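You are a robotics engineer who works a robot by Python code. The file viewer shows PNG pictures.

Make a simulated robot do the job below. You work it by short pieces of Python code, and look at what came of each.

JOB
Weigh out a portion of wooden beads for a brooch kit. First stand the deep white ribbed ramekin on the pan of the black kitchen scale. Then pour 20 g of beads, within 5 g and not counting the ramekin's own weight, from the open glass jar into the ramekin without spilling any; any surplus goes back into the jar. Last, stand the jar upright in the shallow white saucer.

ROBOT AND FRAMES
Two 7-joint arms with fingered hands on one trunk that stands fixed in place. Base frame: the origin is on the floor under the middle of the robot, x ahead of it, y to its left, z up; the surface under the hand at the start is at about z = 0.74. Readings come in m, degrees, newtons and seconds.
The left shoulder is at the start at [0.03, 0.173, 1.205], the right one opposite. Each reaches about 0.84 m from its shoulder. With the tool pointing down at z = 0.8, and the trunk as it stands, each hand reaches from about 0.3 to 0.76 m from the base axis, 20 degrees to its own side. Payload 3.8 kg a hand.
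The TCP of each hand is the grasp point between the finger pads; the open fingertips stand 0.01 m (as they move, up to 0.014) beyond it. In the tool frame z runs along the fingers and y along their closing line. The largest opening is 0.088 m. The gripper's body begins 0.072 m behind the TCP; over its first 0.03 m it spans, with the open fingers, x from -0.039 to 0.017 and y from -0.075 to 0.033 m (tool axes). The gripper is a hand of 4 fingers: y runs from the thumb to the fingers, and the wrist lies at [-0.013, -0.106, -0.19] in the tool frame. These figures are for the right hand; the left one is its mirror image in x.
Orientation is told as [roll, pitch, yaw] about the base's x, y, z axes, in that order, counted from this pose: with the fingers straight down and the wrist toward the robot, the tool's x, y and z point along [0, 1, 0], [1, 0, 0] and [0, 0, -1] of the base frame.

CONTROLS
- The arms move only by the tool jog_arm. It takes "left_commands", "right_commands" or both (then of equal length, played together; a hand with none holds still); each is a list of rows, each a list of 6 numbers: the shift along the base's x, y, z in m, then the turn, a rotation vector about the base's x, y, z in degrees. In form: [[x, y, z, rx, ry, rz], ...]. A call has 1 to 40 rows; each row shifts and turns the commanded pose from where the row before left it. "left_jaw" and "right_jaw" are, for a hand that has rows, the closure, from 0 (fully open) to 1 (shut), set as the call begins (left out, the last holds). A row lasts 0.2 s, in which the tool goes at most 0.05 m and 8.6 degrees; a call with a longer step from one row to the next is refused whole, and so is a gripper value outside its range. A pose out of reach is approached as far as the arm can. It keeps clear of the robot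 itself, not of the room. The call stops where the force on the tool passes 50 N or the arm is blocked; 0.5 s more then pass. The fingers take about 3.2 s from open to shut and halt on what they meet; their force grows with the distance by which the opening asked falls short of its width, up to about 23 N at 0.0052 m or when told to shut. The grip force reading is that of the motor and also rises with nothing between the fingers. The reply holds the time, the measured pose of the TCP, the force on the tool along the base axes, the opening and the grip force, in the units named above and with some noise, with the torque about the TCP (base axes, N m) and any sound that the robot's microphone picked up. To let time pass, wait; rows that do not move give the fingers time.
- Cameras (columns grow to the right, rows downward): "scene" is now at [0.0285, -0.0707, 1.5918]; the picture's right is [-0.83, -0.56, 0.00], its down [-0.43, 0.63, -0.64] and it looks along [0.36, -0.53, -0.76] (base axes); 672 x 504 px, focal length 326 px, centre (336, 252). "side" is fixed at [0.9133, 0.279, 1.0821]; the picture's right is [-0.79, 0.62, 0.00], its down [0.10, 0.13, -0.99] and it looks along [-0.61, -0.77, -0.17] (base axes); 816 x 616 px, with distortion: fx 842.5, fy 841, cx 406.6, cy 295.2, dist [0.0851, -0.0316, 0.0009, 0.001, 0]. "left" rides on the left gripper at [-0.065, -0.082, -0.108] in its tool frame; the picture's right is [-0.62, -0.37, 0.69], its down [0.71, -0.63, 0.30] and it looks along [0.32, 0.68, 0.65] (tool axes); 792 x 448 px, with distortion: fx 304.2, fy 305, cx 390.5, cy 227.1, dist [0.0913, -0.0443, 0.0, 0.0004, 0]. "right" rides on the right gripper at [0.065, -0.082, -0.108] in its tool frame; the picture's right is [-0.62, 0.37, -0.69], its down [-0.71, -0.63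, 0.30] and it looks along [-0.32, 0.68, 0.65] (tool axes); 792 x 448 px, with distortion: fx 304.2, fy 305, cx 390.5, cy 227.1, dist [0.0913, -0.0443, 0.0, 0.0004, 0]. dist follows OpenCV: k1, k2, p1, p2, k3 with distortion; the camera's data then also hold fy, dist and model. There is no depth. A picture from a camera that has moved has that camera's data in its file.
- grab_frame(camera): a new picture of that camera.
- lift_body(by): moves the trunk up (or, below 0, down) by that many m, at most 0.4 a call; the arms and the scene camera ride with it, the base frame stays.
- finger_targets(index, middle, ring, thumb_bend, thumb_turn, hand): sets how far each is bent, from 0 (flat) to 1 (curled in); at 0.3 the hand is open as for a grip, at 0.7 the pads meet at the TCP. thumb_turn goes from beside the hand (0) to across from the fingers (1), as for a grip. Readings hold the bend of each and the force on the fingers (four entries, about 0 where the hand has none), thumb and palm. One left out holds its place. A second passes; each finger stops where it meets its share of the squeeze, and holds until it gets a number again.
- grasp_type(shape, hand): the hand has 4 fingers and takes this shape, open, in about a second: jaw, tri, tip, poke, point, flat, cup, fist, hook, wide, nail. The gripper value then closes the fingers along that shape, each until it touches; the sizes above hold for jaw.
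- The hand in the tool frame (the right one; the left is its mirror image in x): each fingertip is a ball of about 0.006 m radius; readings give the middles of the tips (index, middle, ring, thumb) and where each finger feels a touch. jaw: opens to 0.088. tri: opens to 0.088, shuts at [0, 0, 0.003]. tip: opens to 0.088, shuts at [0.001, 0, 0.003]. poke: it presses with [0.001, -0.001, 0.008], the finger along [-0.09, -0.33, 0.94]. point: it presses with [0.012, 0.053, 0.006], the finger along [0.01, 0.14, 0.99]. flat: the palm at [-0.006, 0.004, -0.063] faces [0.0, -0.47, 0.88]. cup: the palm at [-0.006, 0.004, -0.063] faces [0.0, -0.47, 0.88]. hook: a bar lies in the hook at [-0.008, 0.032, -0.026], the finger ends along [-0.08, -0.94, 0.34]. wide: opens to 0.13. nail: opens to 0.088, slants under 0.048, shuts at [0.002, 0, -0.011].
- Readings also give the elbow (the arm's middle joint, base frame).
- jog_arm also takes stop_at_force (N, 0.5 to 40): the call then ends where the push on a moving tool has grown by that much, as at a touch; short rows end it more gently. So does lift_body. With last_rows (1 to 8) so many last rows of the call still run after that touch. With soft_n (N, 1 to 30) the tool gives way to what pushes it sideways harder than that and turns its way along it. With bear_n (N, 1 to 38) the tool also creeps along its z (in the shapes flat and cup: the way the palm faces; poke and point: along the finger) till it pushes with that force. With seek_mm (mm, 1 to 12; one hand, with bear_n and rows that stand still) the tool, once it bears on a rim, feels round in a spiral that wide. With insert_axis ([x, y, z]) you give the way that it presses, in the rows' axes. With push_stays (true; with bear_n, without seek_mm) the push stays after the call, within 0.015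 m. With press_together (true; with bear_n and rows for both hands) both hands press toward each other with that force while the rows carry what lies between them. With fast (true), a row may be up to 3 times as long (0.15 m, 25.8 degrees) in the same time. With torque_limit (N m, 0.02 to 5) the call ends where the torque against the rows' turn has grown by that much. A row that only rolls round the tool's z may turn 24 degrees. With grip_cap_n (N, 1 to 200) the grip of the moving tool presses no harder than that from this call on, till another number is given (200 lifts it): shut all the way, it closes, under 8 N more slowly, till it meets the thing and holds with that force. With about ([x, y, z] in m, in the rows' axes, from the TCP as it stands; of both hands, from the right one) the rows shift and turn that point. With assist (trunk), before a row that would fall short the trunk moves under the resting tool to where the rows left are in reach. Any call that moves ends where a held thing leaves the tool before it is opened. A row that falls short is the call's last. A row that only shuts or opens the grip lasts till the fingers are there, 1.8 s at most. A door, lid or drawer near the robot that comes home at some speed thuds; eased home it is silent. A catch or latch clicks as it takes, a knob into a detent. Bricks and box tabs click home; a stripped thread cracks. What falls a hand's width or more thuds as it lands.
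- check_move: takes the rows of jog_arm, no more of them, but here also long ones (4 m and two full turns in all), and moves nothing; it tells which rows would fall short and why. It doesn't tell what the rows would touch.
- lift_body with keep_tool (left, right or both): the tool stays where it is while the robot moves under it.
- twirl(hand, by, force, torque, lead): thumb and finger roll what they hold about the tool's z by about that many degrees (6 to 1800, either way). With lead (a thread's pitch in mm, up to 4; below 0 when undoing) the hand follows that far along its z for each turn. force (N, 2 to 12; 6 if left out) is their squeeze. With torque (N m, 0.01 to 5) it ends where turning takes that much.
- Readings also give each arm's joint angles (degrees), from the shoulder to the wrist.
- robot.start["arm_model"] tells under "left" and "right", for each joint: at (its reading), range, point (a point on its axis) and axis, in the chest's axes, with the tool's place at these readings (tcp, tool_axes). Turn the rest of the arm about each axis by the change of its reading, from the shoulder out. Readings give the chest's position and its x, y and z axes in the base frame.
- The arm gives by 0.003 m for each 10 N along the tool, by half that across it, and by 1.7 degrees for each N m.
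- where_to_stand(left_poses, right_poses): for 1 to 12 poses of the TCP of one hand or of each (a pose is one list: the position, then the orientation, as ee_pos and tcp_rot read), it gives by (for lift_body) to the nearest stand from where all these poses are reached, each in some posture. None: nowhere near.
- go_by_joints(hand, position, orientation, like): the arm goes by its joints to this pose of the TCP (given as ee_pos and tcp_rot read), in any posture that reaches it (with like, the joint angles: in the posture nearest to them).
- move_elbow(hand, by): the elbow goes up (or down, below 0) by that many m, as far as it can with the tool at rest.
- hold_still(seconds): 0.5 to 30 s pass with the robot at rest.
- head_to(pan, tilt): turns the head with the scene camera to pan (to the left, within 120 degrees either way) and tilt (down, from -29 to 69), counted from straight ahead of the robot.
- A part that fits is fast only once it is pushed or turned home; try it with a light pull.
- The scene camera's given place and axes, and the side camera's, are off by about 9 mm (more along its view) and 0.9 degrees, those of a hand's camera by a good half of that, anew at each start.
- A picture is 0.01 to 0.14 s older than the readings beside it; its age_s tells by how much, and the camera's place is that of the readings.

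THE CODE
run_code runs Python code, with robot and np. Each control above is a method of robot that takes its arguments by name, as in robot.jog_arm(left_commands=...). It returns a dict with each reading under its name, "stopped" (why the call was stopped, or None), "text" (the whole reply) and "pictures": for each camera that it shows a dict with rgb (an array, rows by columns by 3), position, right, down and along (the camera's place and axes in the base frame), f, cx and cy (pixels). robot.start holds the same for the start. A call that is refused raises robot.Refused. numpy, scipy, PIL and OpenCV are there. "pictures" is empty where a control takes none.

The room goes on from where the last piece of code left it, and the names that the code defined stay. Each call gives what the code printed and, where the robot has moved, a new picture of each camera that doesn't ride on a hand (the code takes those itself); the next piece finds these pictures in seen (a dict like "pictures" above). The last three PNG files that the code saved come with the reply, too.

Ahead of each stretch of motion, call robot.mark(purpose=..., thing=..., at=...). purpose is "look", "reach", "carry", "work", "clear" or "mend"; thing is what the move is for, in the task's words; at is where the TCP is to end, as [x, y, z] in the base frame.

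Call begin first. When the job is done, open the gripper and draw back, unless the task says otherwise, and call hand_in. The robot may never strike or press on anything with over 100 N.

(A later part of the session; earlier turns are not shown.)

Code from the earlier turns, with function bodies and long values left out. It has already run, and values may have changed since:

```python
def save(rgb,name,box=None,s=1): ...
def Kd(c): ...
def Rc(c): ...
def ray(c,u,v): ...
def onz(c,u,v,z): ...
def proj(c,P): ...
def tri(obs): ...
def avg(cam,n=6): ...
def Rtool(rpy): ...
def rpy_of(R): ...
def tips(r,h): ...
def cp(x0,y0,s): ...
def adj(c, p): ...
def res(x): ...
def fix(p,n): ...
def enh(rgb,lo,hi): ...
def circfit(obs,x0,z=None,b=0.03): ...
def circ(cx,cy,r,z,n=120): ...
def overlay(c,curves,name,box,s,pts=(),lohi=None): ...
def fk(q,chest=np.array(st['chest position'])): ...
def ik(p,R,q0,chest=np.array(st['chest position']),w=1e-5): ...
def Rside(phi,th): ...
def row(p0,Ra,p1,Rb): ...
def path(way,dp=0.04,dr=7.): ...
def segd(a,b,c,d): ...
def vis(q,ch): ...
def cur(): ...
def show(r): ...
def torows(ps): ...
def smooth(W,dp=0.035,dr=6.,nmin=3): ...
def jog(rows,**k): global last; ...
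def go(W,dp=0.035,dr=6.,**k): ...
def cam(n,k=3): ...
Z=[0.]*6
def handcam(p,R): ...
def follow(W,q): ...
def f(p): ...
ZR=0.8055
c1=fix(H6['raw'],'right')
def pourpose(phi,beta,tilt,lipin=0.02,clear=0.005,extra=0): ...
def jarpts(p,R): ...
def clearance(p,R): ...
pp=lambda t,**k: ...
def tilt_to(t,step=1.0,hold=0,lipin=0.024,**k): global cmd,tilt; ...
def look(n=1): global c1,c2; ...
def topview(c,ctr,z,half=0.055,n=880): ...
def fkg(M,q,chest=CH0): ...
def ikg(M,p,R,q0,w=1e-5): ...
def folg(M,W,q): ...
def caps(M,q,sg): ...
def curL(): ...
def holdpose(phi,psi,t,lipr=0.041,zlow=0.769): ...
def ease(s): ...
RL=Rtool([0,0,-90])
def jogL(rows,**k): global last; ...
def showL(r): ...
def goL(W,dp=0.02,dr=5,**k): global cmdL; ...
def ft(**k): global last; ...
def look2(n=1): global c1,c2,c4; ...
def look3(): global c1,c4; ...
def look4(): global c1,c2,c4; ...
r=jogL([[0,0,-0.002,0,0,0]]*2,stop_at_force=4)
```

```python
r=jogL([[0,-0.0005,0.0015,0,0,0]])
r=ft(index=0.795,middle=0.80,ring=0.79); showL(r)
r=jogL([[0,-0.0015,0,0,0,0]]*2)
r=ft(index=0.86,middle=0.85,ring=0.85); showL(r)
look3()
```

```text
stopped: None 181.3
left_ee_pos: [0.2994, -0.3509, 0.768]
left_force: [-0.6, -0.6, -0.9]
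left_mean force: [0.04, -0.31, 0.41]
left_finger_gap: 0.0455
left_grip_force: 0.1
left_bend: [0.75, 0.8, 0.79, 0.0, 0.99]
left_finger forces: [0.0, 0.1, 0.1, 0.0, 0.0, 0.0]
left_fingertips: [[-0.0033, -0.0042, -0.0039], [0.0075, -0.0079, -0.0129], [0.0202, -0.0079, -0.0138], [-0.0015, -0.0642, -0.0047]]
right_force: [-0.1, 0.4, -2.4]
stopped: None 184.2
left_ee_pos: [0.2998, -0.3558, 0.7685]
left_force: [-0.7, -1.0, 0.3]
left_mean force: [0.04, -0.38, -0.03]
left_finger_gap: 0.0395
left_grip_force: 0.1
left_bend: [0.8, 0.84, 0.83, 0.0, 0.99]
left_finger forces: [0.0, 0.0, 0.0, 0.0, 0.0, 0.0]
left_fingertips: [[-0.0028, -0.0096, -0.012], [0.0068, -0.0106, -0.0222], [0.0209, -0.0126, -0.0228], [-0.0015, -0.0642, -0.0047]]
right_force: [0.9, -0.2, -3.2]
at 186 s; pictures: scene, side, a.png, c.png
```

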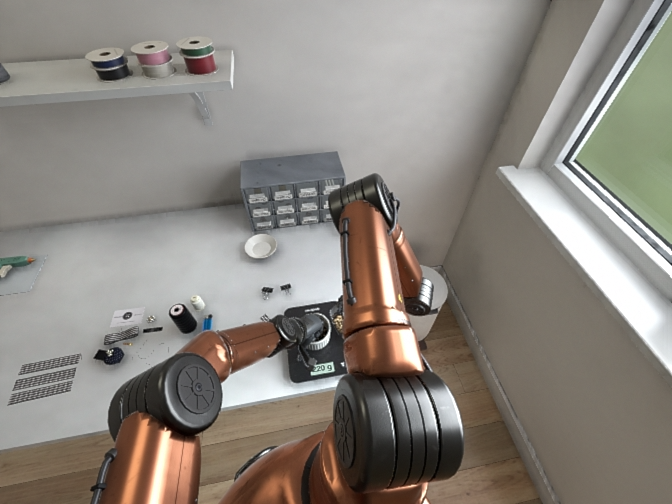

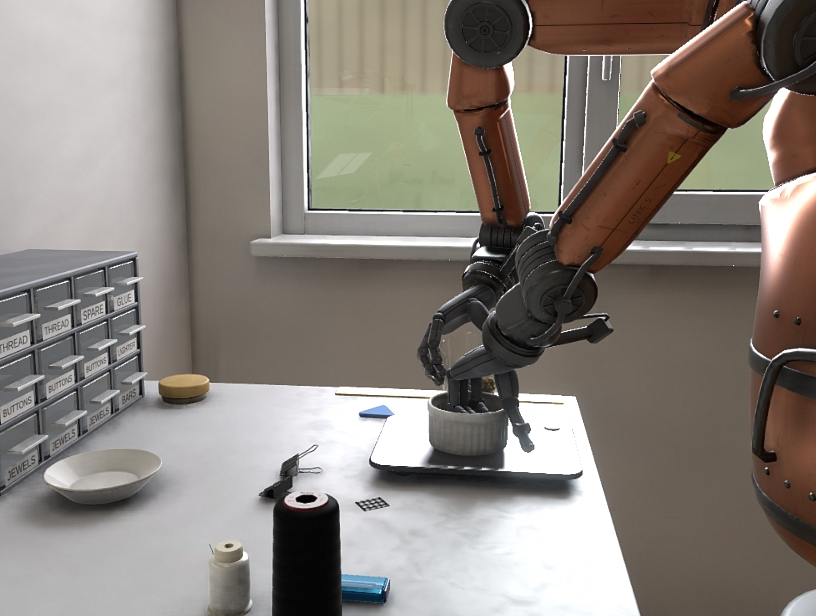

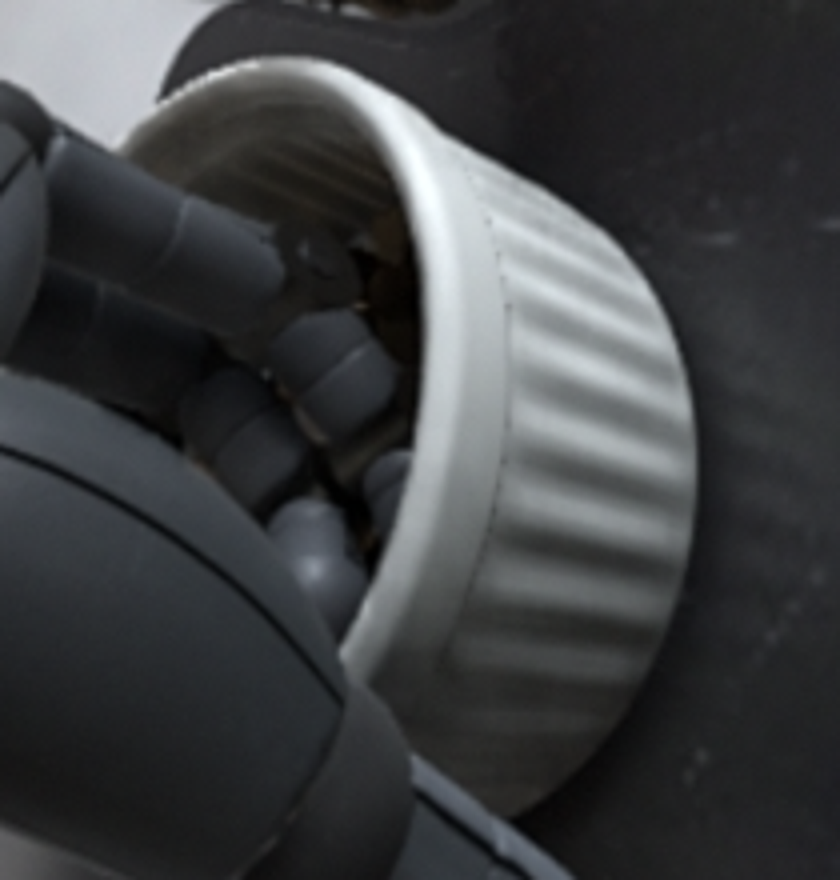

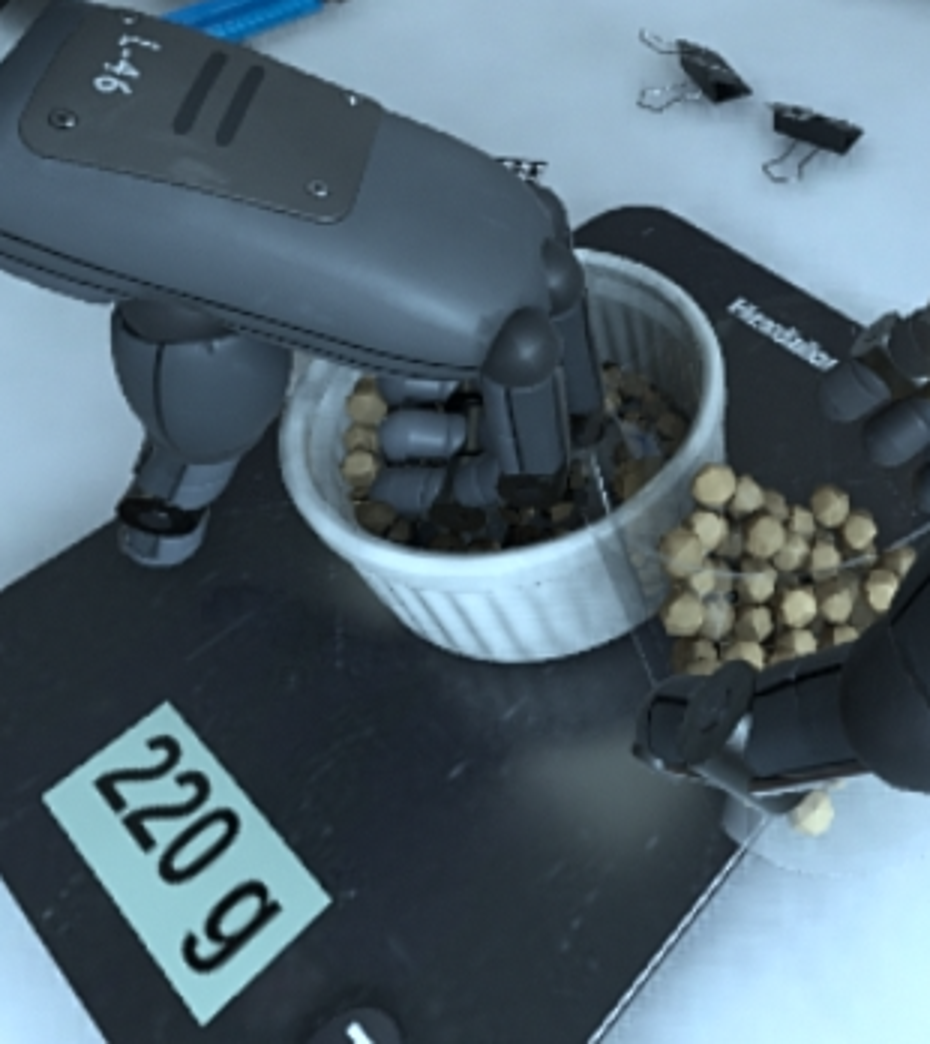

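```python
look3(); c2=cam('side',1)
last=robot.hold_still(seconds=0.5); showL(last)
T=tips(last,'left'); print(T)
e=cp(110,100,3)
f=circfit([(c1,[e(279,430),e(726,410),e(490,560),e(640,268),e(340,525),e(650,510)]),(c2,[(428.5,401.5),(509,404)])],[.306,-.368,.044],ZR,0.01);print(f)
C=f[0][:2]
for uv in[(365,405),(360,440),(358,470),(372,515)]:
    print([ (z,round(float(np.linalg.norm(onz(c1,*e(*uv),z)[:2]-C)),4)) for z in(0.775,0.78,0.785,0.79,0.795)], onz(c1,*e(*uv),0.785))
overlay(c1,[circ(*C,.044,ZR)],'c.png',(190,170,370,330),6,T)
overlay(c2,[circ(*C,.044,ZR)],'b.png',(410,350,550,460),7,T)
```

```text
stopped: None 191.9
left_ee_pos: [0.2998, -0.3557, 0.7685]
left_force: [0.8, 0.0, -0.2]
left_mean force: [0.18, -0.28, -0.15]
left_finger_gap: 0.0394
left_grip_force: 0.0
left_bend: [0.86, 0.85, 0.85, 0.0, 0.99]
left_finger forces: [0.0, 0.0, 0.0, 0.0, 0.1, 0.0]
left_fingertips: [[-0.0043, -0.0138, -0.0233], [0.0072, -0.0113, -0.0229], [0.0212, -0.0125, -0.0256], [-0.0015, -0.0642, -0.0047]]
right_force: [-0.1, -0.1, -2.9]
[[ 0.2954 -0.3419  0.7918]
 [ 0.3069 -0.3444  0.7915]
 [ 0.3208 -0.3432  0.7942]
 [ 0.2982 -0.2915  0.7733]]
(array([ 0.3083, -0.3699,  0.0442]), array([-2.8, -2.3,  2.2,  1.5,  2.5, -1.5,  2.3, -1.3]))
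[(0.775, 0.0509), (0.78, 0.0468), (0.785, 0.0429), (0.79, 0.0392), (0.795, 0.0358)] [ 0.3224 -0.3294  0.785 ]
[(0.775, 0.046), (0.78, 0.0426), (0.785, 0.0396), (0.79, 0.0368), (0.795, 0.0345)] [ 0.312  -0.3305  0.785 ]
[(0.775, 0.0431), (0.78, 0.0405), (0.785, 0.0383), (0.79, 0.0365), (0.795, 0.0352)] [ 0.3035 -0.3318  0.785 ]
[(0.775, 0.0387), (0.78, 0.0375), (0.785, 0.0368), (0.79, 0.0364), (0.795, 0.0366)] [ 0.2913 -0.3373  0.785 ]
at 192 s; pictures: scene, side, a.png, c.png, b.png
```

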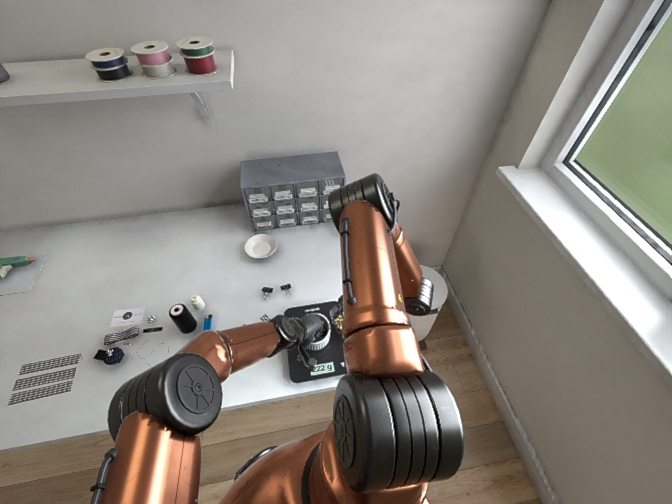

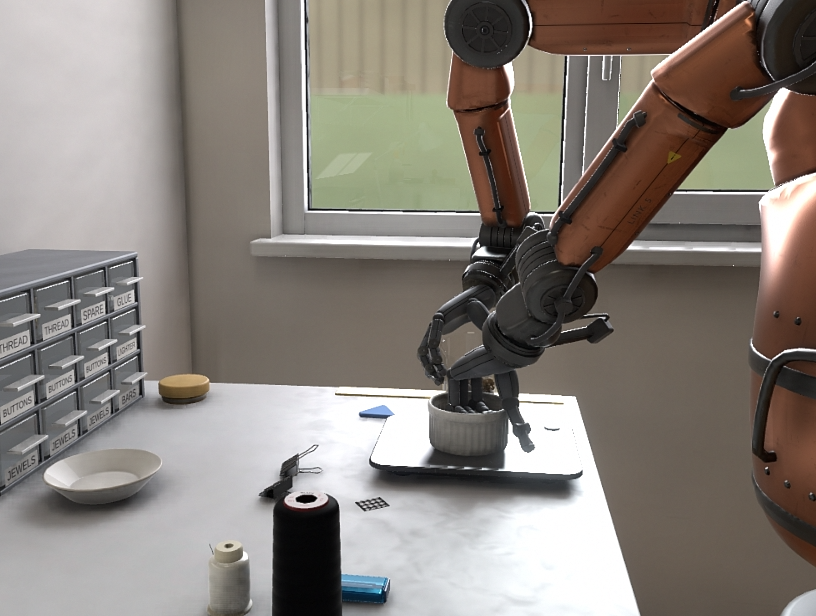

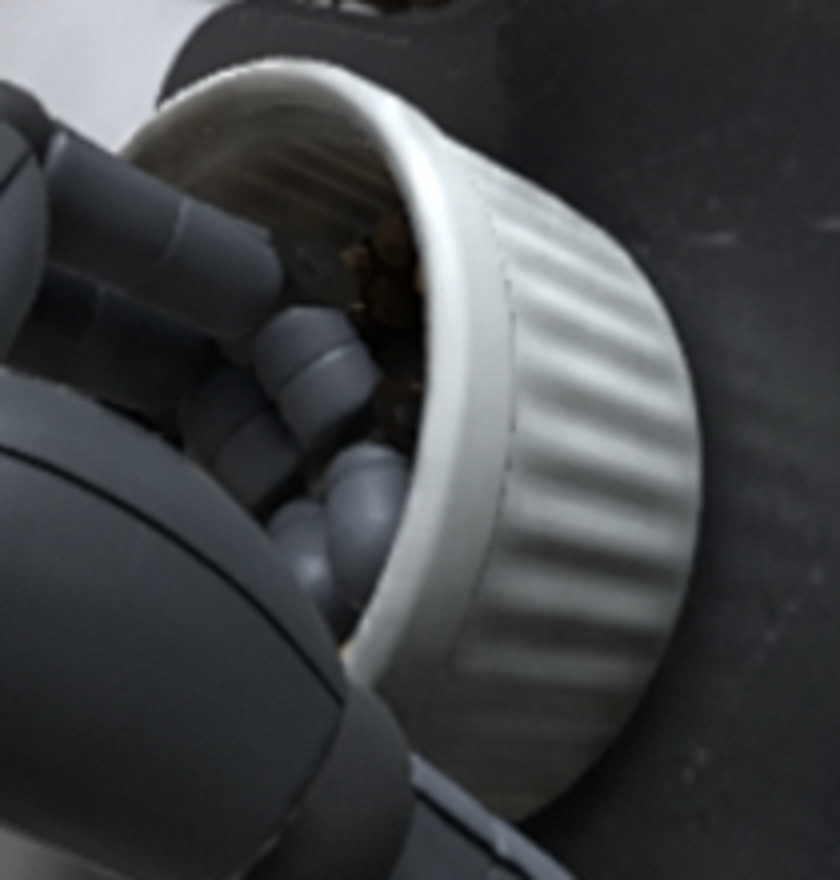

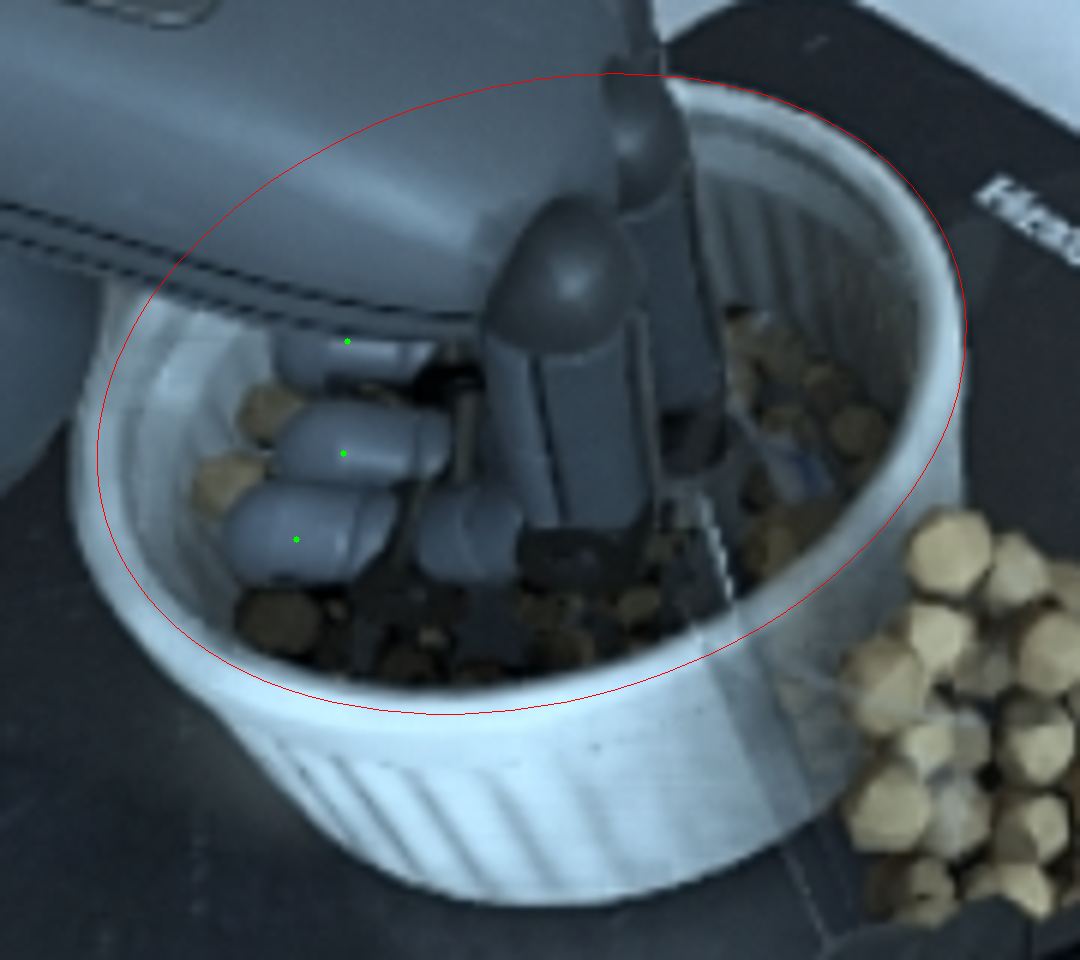

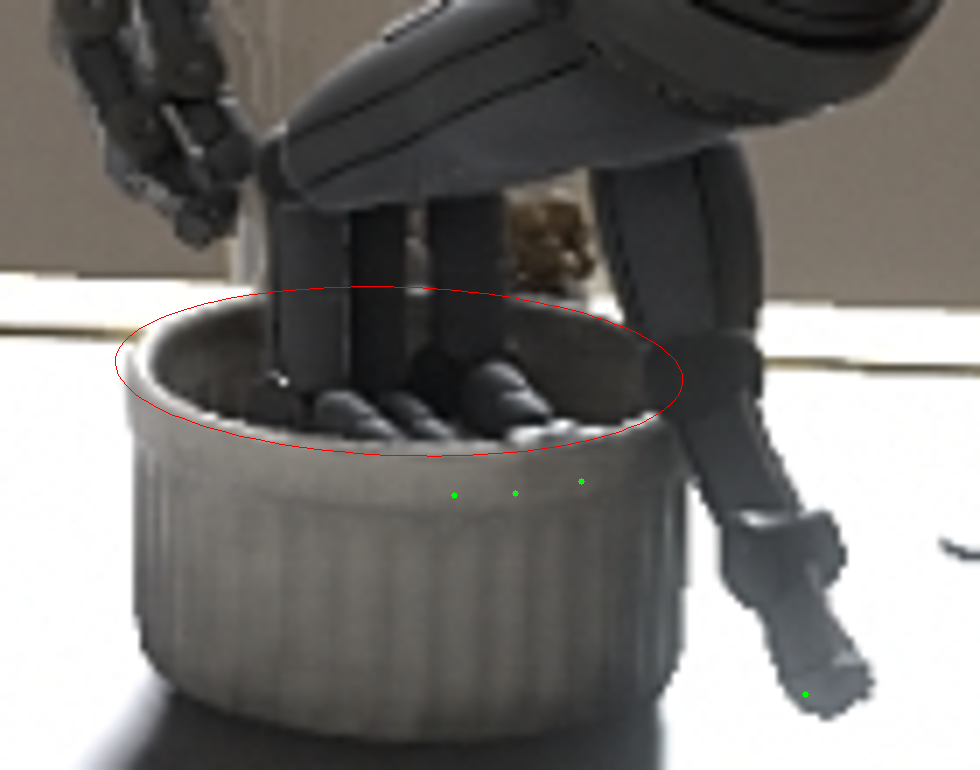

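```python
C=np.array([0.307,-0.3668])
cmdL=(np.array([0.2995,-0.355,0.7685]),RL)
r=goL([(np.array([0.2995,-0.358,0.78]),RL),(np.array([0.2995,-0.357,0.803]),RL)],0.012)
r=ft(index=0.28,middle=0.3,ring=0.3,thumb_bend=0.3)
for i in range(6):
    if max(r['left_bend'][:3])<0.6: break
    r=last=robot.hold_still(seconds=0.5)
r=goL([(np.array([0.2995,-0.339,0.80]),RL)],0.006); showL(r)
look3()
```

```text
stopped: None 201.8
left_ee_pos: [0.2991, -0.3389, 0.8009]
left_force: [-0.4, 0.1, 0.5]
left_finger_gap: 0.0681
left_grip_force: 0.0
left_bend: [0.47, 0.31, 0.37, 0.34, 0.98]
left_finger forces: [0.1, 0.0, 0.0, 0.1, 0.1, 0.0]
left_fingertips: [[-0.0046, 0.0326, 0.0012], [0.0089, 0.0486, 0.0032], [0.0217, 0.0416, -0.0002], [0.0002, -0.0509, 0.0008]]
right_force: [0.0, 0.5, -2.7]
at 202 s; pictures: scene, side, a.png, c.png
```

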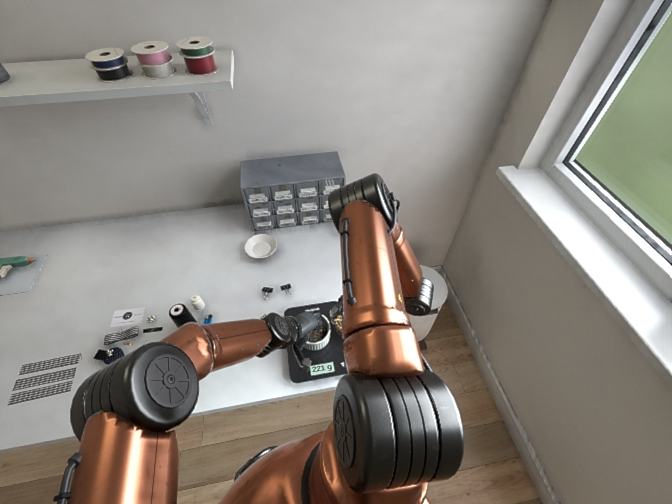

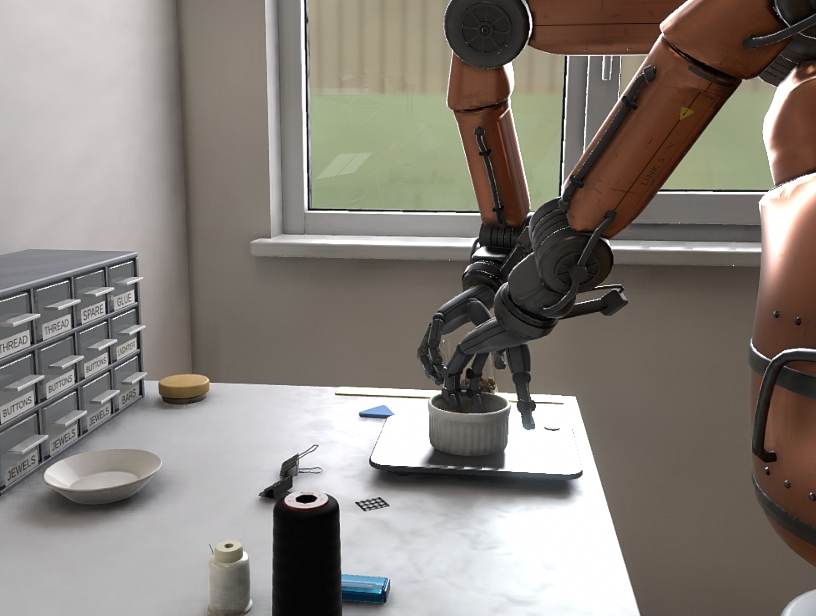

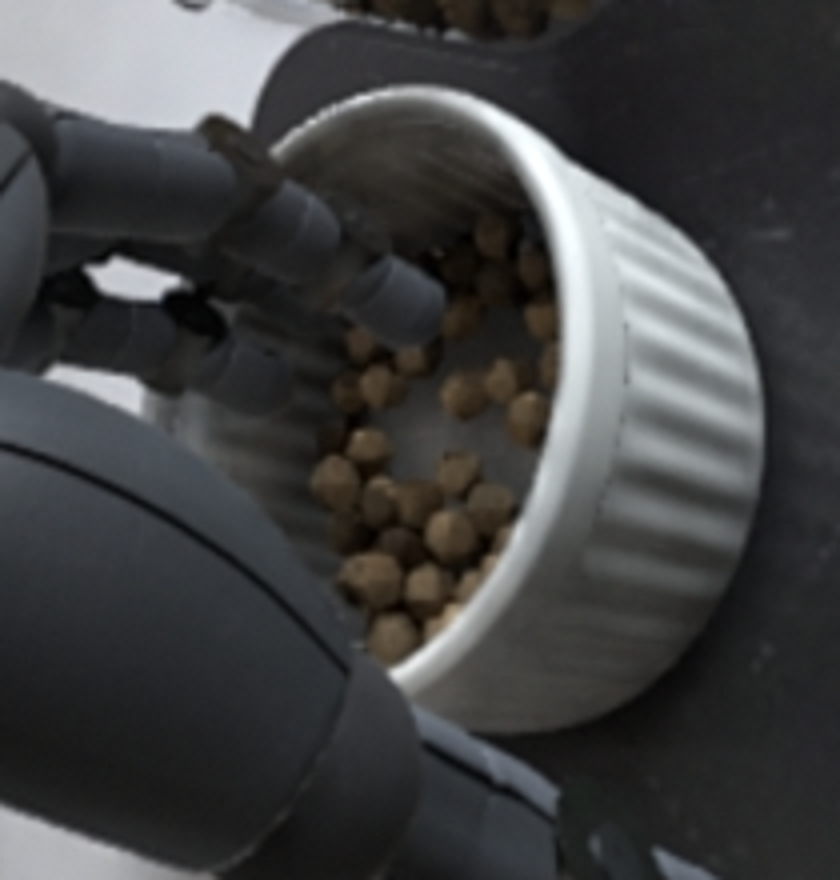

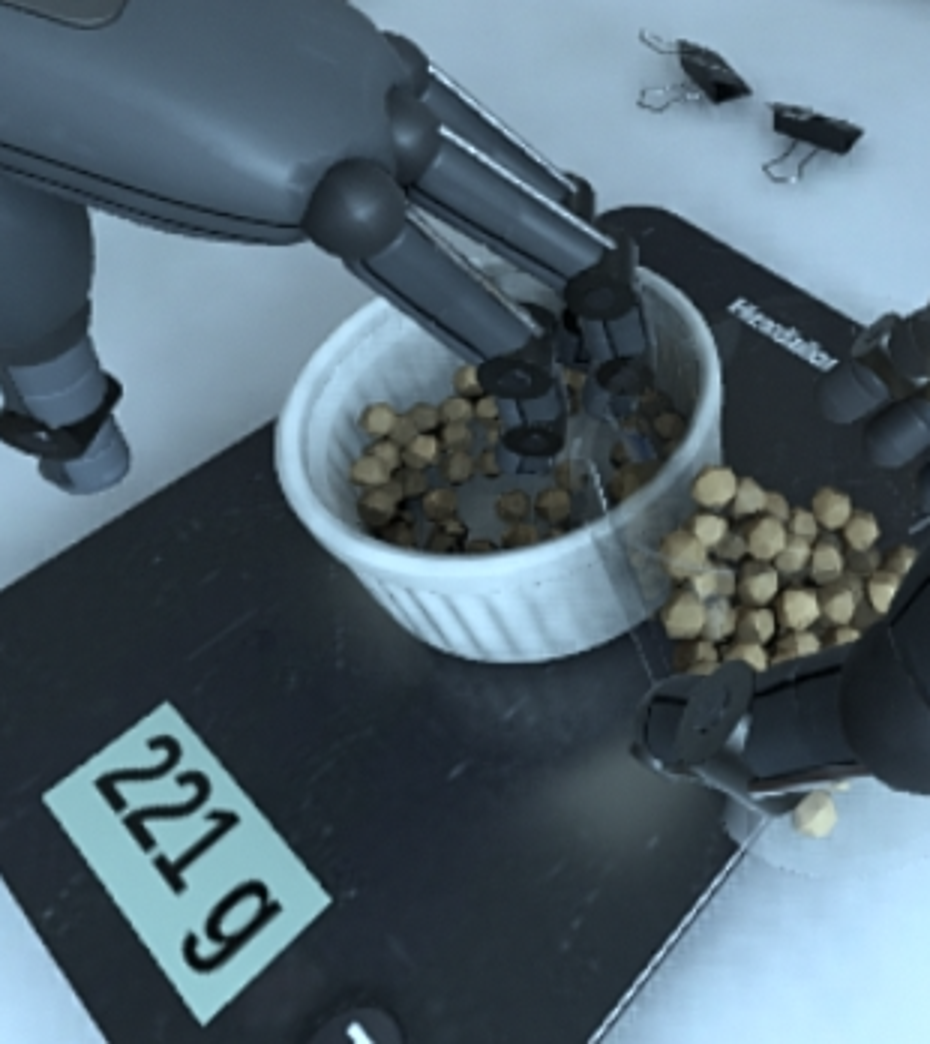

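```python
r=jogL([[0,0,-0.004,0,0,0]]*3+[[0,0,-0.0022,0,0,0]]*4,left_jaw=0.0,stop_at_force=5); showL(r)
r=jogL([Z]*12,left_jaw=0.88); showL(r)
look3()
```

```text
stopped: None 203.5
left_ee_pos: [0.2999, -0.3384, 0.7794]
left_force: [0.1, 0.3, 0.6]
left_finger_gap: 0.0867
left_grip_force: 0.0
left_bend: [0.3, 0.3, 0.3, 0.3, 0.97]
left_finger forces: [0.0, 0.0, 0.0, 0.0, 0.0, 0.0]
left_fingertips: [[-0.0053, 0.0495, 0.0019], [0.009, 0.0495, 0.004], [0.0227, 0.0506, -0.0008], [0.0002, -0.0494, 0.0006]]
right_force: [-0.1, 0.0, -2.0]
stopped: None 208.1
left_ee_pos: [0.2997, -0.3384, 0.7797]
left_force: [0.1, -2.4, 1.5]
left_mean force: [-0.11, -0.27, 0.62]
left_finger_gap: 0.0006
left_grip_force: 0.3
left_bend: [0.68, 0.71, 0.71, 0.64, 1.0]
left_finger forces: [0.1, 0.1, 0.2, 0.0, 2.3, 0.1]
left_fingertips: [[-0.0043, 0.0046, 0.0034], [0.0103, 0.002, 0.0042], [0.0229, 0.003, 0.001], [-0.0009, -0.0141, 0.0036]]
left_touch: [-, -, -, [-0.0001, -0.0093, 0.0016]]
right_force: [0.3, 0.5, -3.6]
at 209 s; pictures: scene, side, a.png, c.png
```

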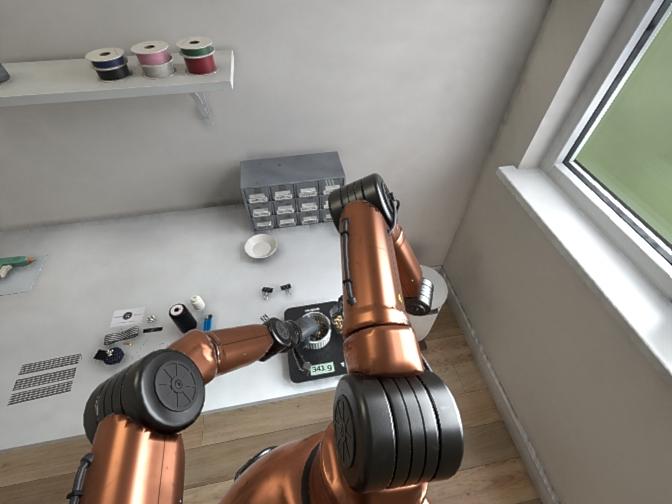

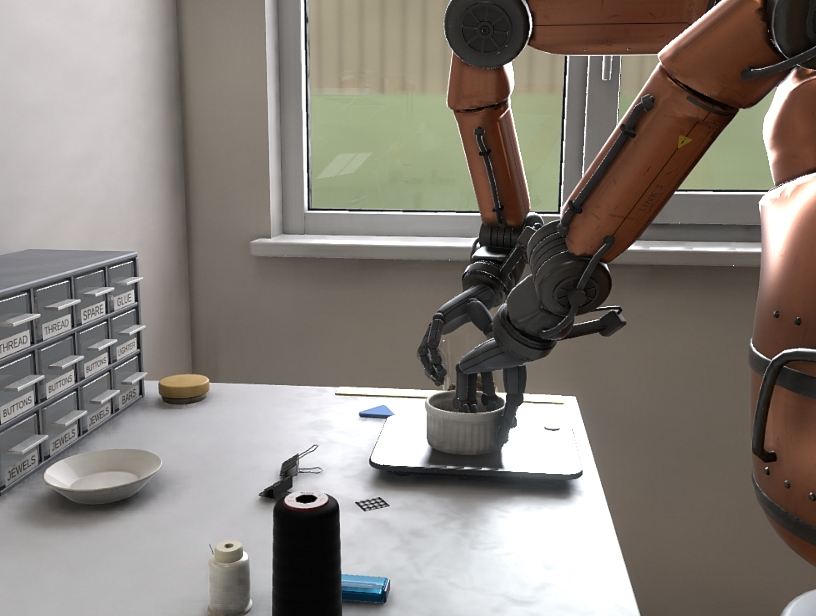

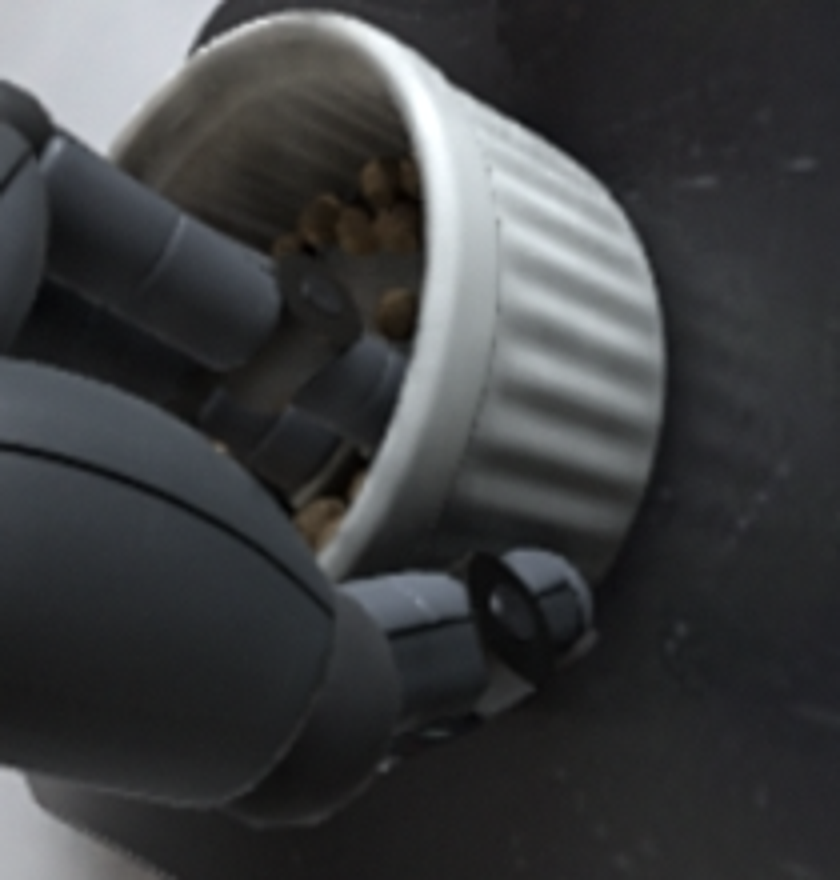

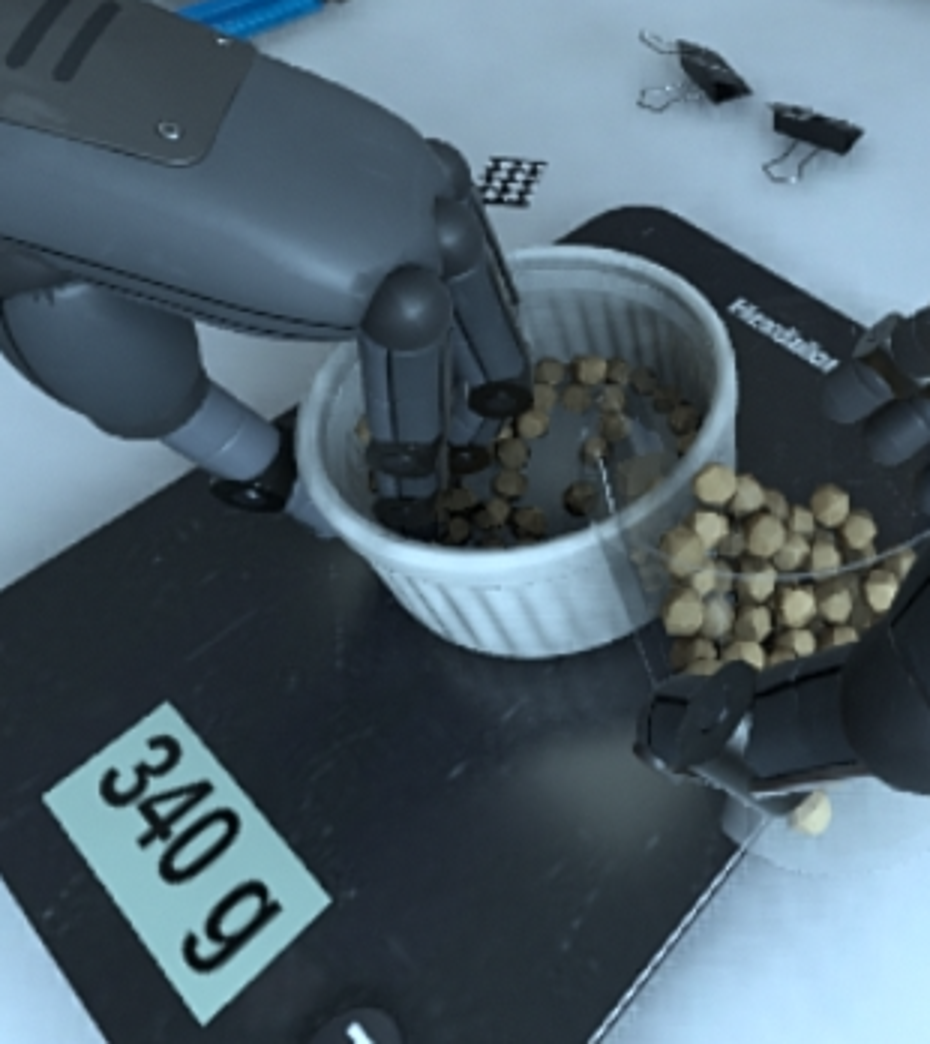

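```python
r=ft(thumb_bend=0.0)
r=jogL([[0,0,-0.0003,0,0,0]]*6,grip_cap_n=22); showL(r)
r=ft(index=0.74,middle=0.738,ring=0.732)
r=jogL([[0,-0.0003,-0.002,0,0,0]]*2); showL(r)
look3()
```

```text
stopped: None 216.3
left_ee_pos: [0.2997, -0.3401, 0.7782]
left_force: [-0.3, -0.2, 0.2]
left_finger_gap: 0.0525
left_grip_force: 0.2
left_bend: [0.7, 0.72, 0.71, 0.0, 1.0]
left_finger forces: [0.0, 0.0, 0.1, 0.0, 0.1, 0.0]
left_fingertips: [[-0.005, 0.0011, 0.003], [0.0092, 0.0, 0.0029], [0.0228, 0.0018, -0.0005], [0.0078, -0.0642, -0.0069]]
right_force: [0.1, 0.7, -3.1]
stopped: None 219.1
left_ee_pos: [0.2993, -0.3401, 0.778]
left_force: [-0.8, 2.1, 8.0]
left_finger_gap: 0.0631
left_grip_force: 4.1
left_bend: [0.6, 0.73, 0.73, 0.0, 1.0]
left_finger forces: [7.7, 0.0, 0.0, 0.0, 0.0, 0.1]
left_fingertips: [[-0.0061, 0.0115, 0.0059], [0.0082, 0.001, -0.0017], [0.0226, 0.0002, -0.0036], [0.0078, -0.0642, -0.0069]]
left_touch: [[-0.0093, 0.0142, 0.0114], -, -, -]
right_force: [-0.1, -0.4, -2.5]
at 221 s; pictures: scene, side, a.png, c.png
```

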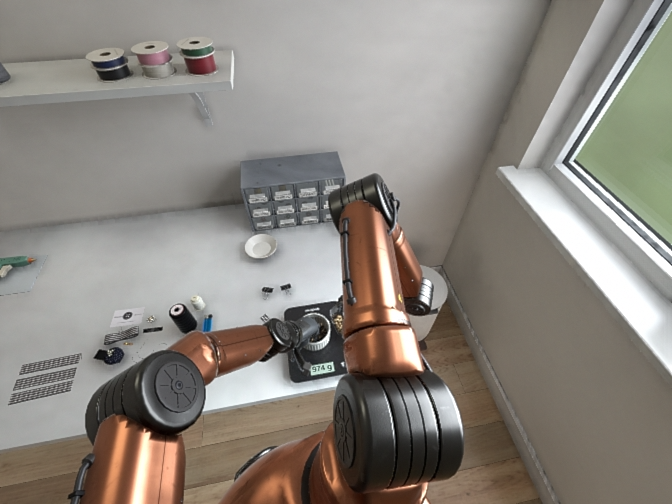

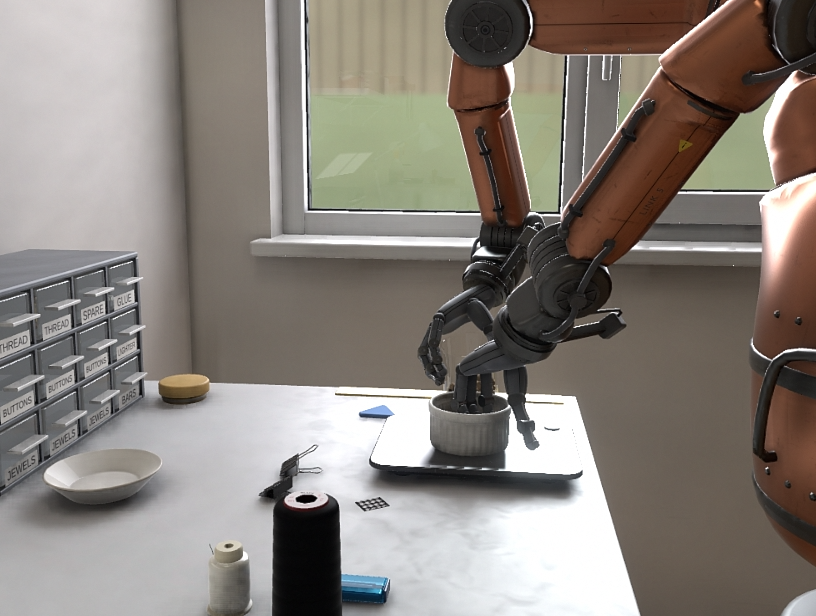

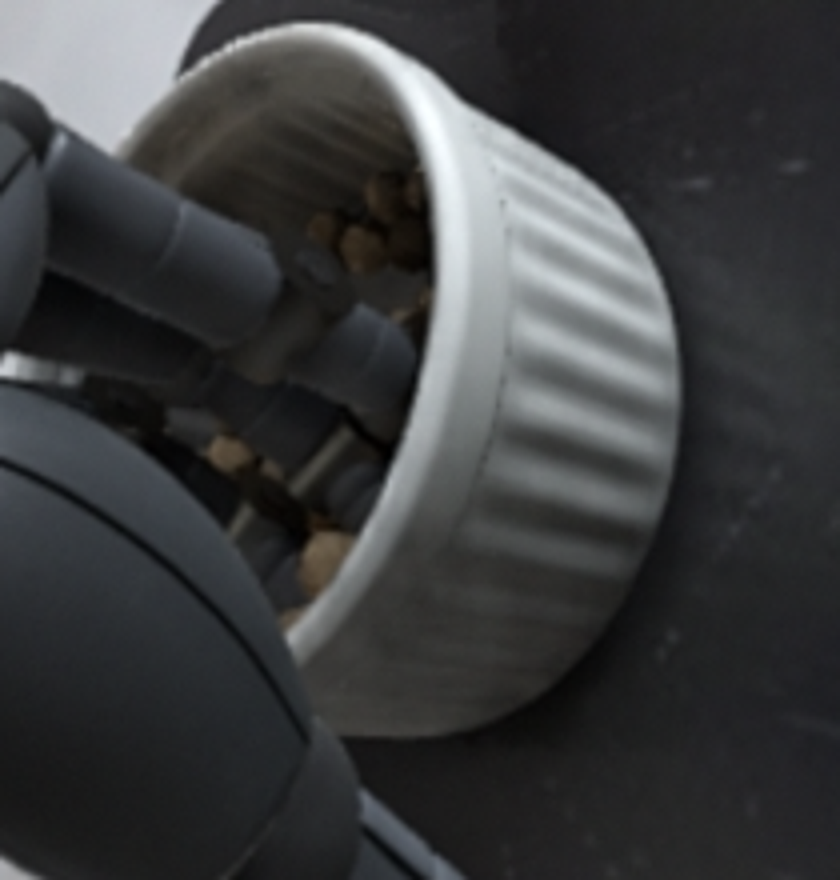

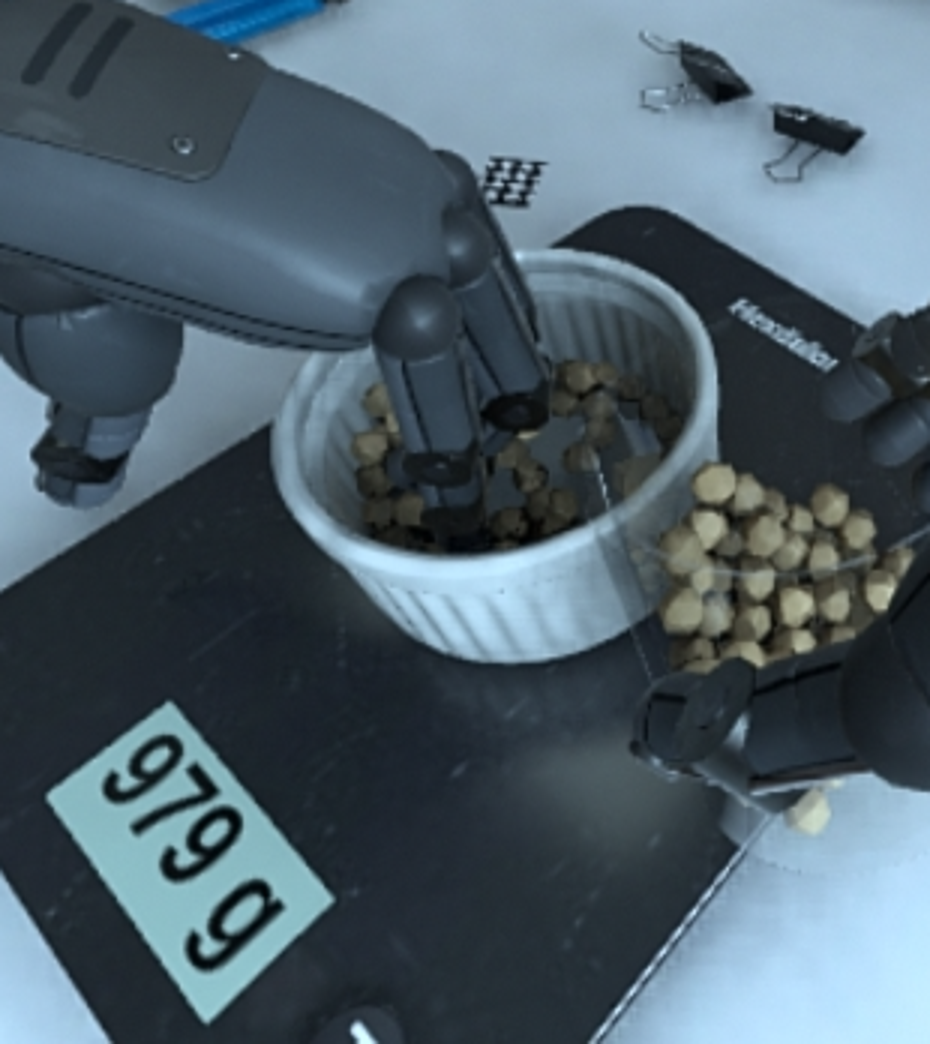

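```python
r=jogL([[0,0,0.003,0,0,0],[0,0,0.0025,0,0,0]],grip_cap_n=12)
r=ft(index=0.75)
r=jogL([Z]*2); showL(r)
look3()
```

```text
stopped: None 227.8
left_ee_pos: [0.2992, -0.3406, 0.7791]
left_force: [0.3, -0.4, 0.2]
left_mean force: [0.11, -0.28, -0.08]
left_finger_gap: 0.0502
left_grip_force: 0.0
left_bend: [0.73, 0.73, 0.73, 0.0, 1.0]
left_finger forces: [0.0, 0.0, 0.1, 0.0, 0.1, 0.0]
left_fingertips: [[-0.0054, -0.0013, 0.0001], [0.0082, 0.001, -0.0017], [0.0226, 0.0002, -0.0036], [0.0074, -0.0651, -0.0071]]
right_force: [0.1, 0.2, -2.2]
at 229 s; pictures: scene, side, a.png, c.png
```

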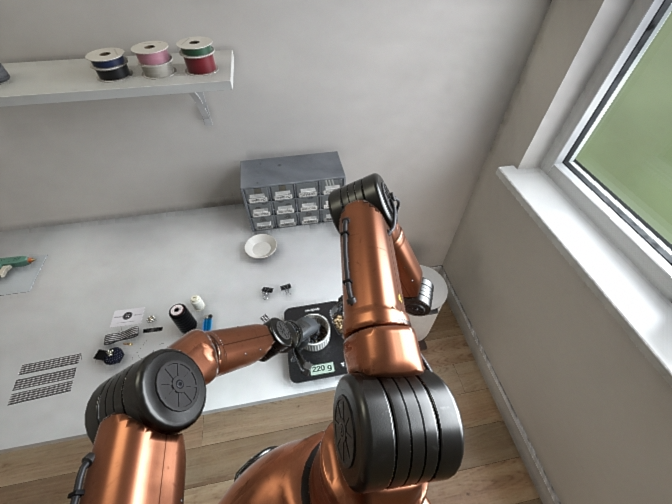

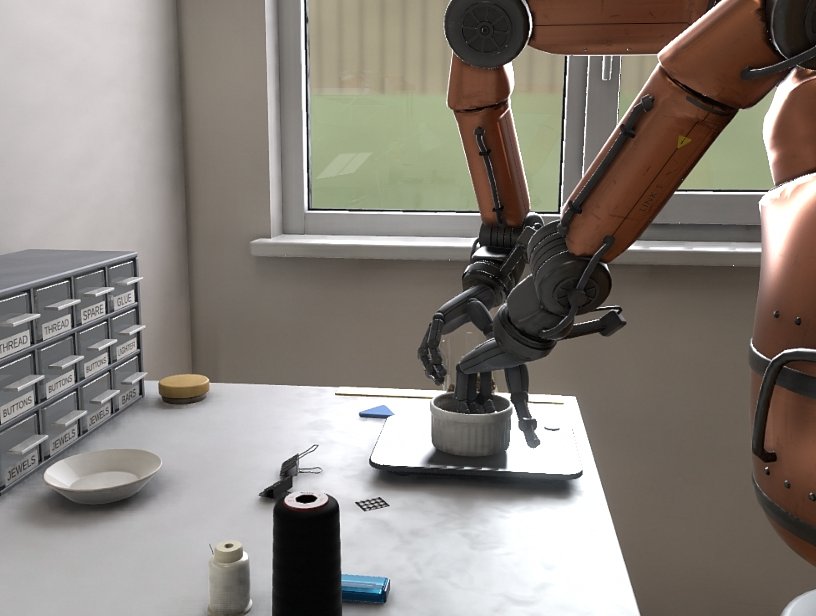

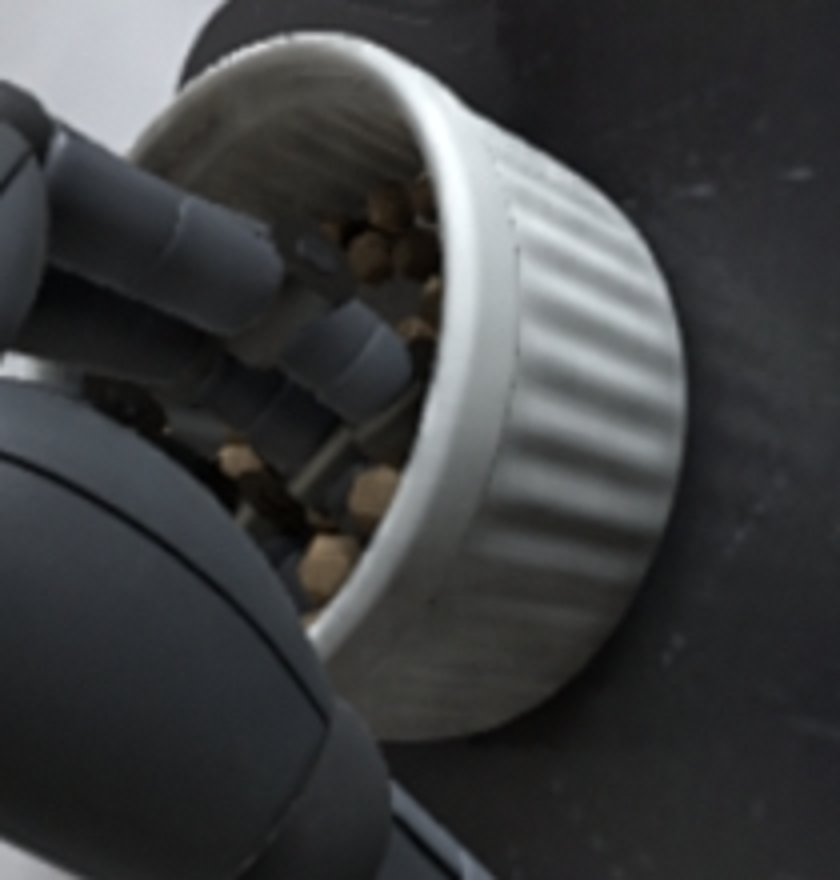

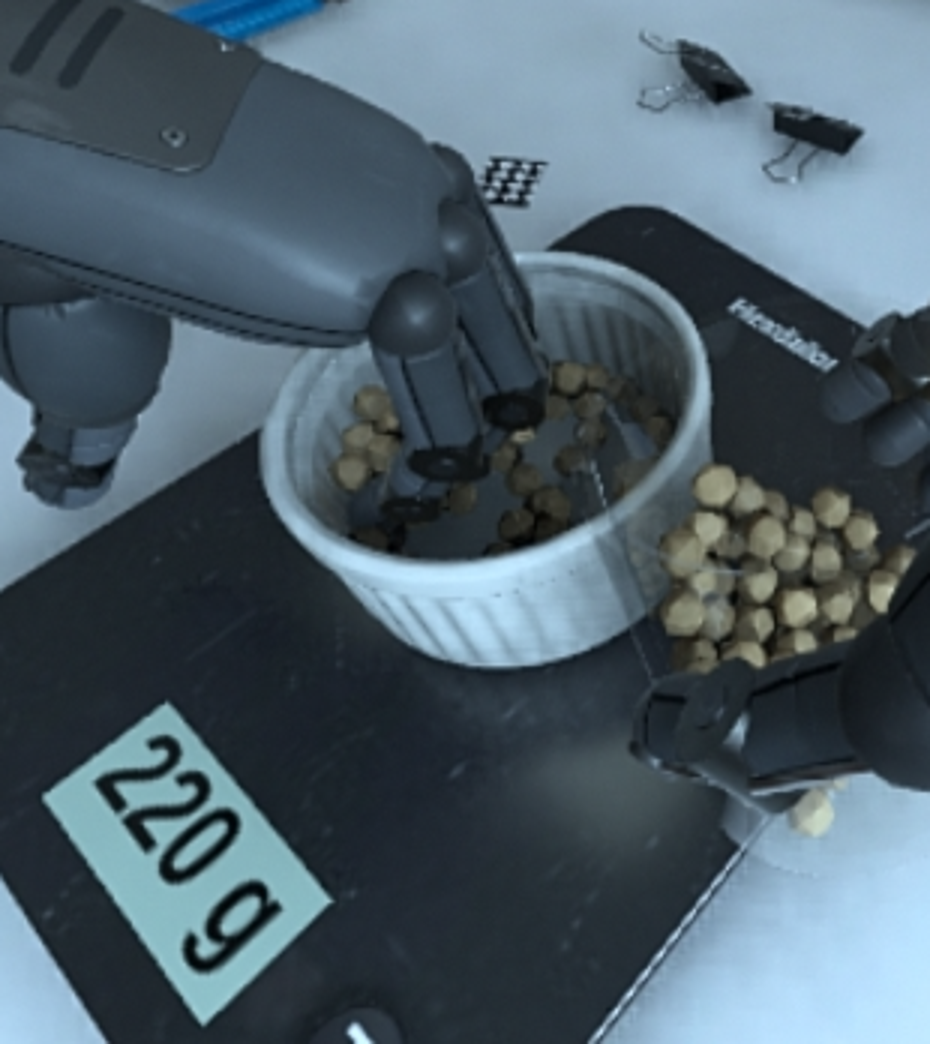

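```python
for b in (0.76,0.785):
    r=jogL([[0,0,-0.002,0,0,0]]*2,stop_at_force=2.5)
    r=ft(index=b+0.02,middle=b,ring=b)
    print(r['left_ee_pos'],r['left_bend'],r['left_finger forces'],r['left_mean force'])
r=jogL([[0,0,-0.002,0,0,0]]*3,stop_at_force=2.5); showL(r)
look3()
```

```text
[0.2991, -0.3414, 0.7759] [0.78, 0.76, 0.76, 0.0, 1.0] [0.3, 0.0, 0.0, 0.0, 0.0, 0.0] [-0.08, -0.22, -0.17]
[0.2994, -0.3408, 0.7726] [0.8, 0.78, 0.78, 0.0, 1.0] [0.3, 0.0, 0.0, 0.1, 0.0, 0.0] [-0.2, -0.22, 0.04]
stopped: None 239.3
left_ee_pos: [0.2992, -0.3405, 0.7656]
left_force: [-0.5, 0.2, 0.4]
left_finger_gap: 0.0414
left_grip_force: 0.0
left_bend: [0.8, 0.78, 0.78, 0.0, 1.0]
left_finger forces: [0.1, 0.1, 0.0, 0.0, 0.0, 0.0]
left_fingertips: [[-0.0043, -0.0095, -0.0111], [0.0079, -0.0065, -0.0102], [0.0208, -0.0064, -0.0116], [0.0072, -0.0653, -0.0071]]
right_force: [-0.3, 0.6, -2.7]
at 241 s; pictures: scene, side, a.png, c.png
```

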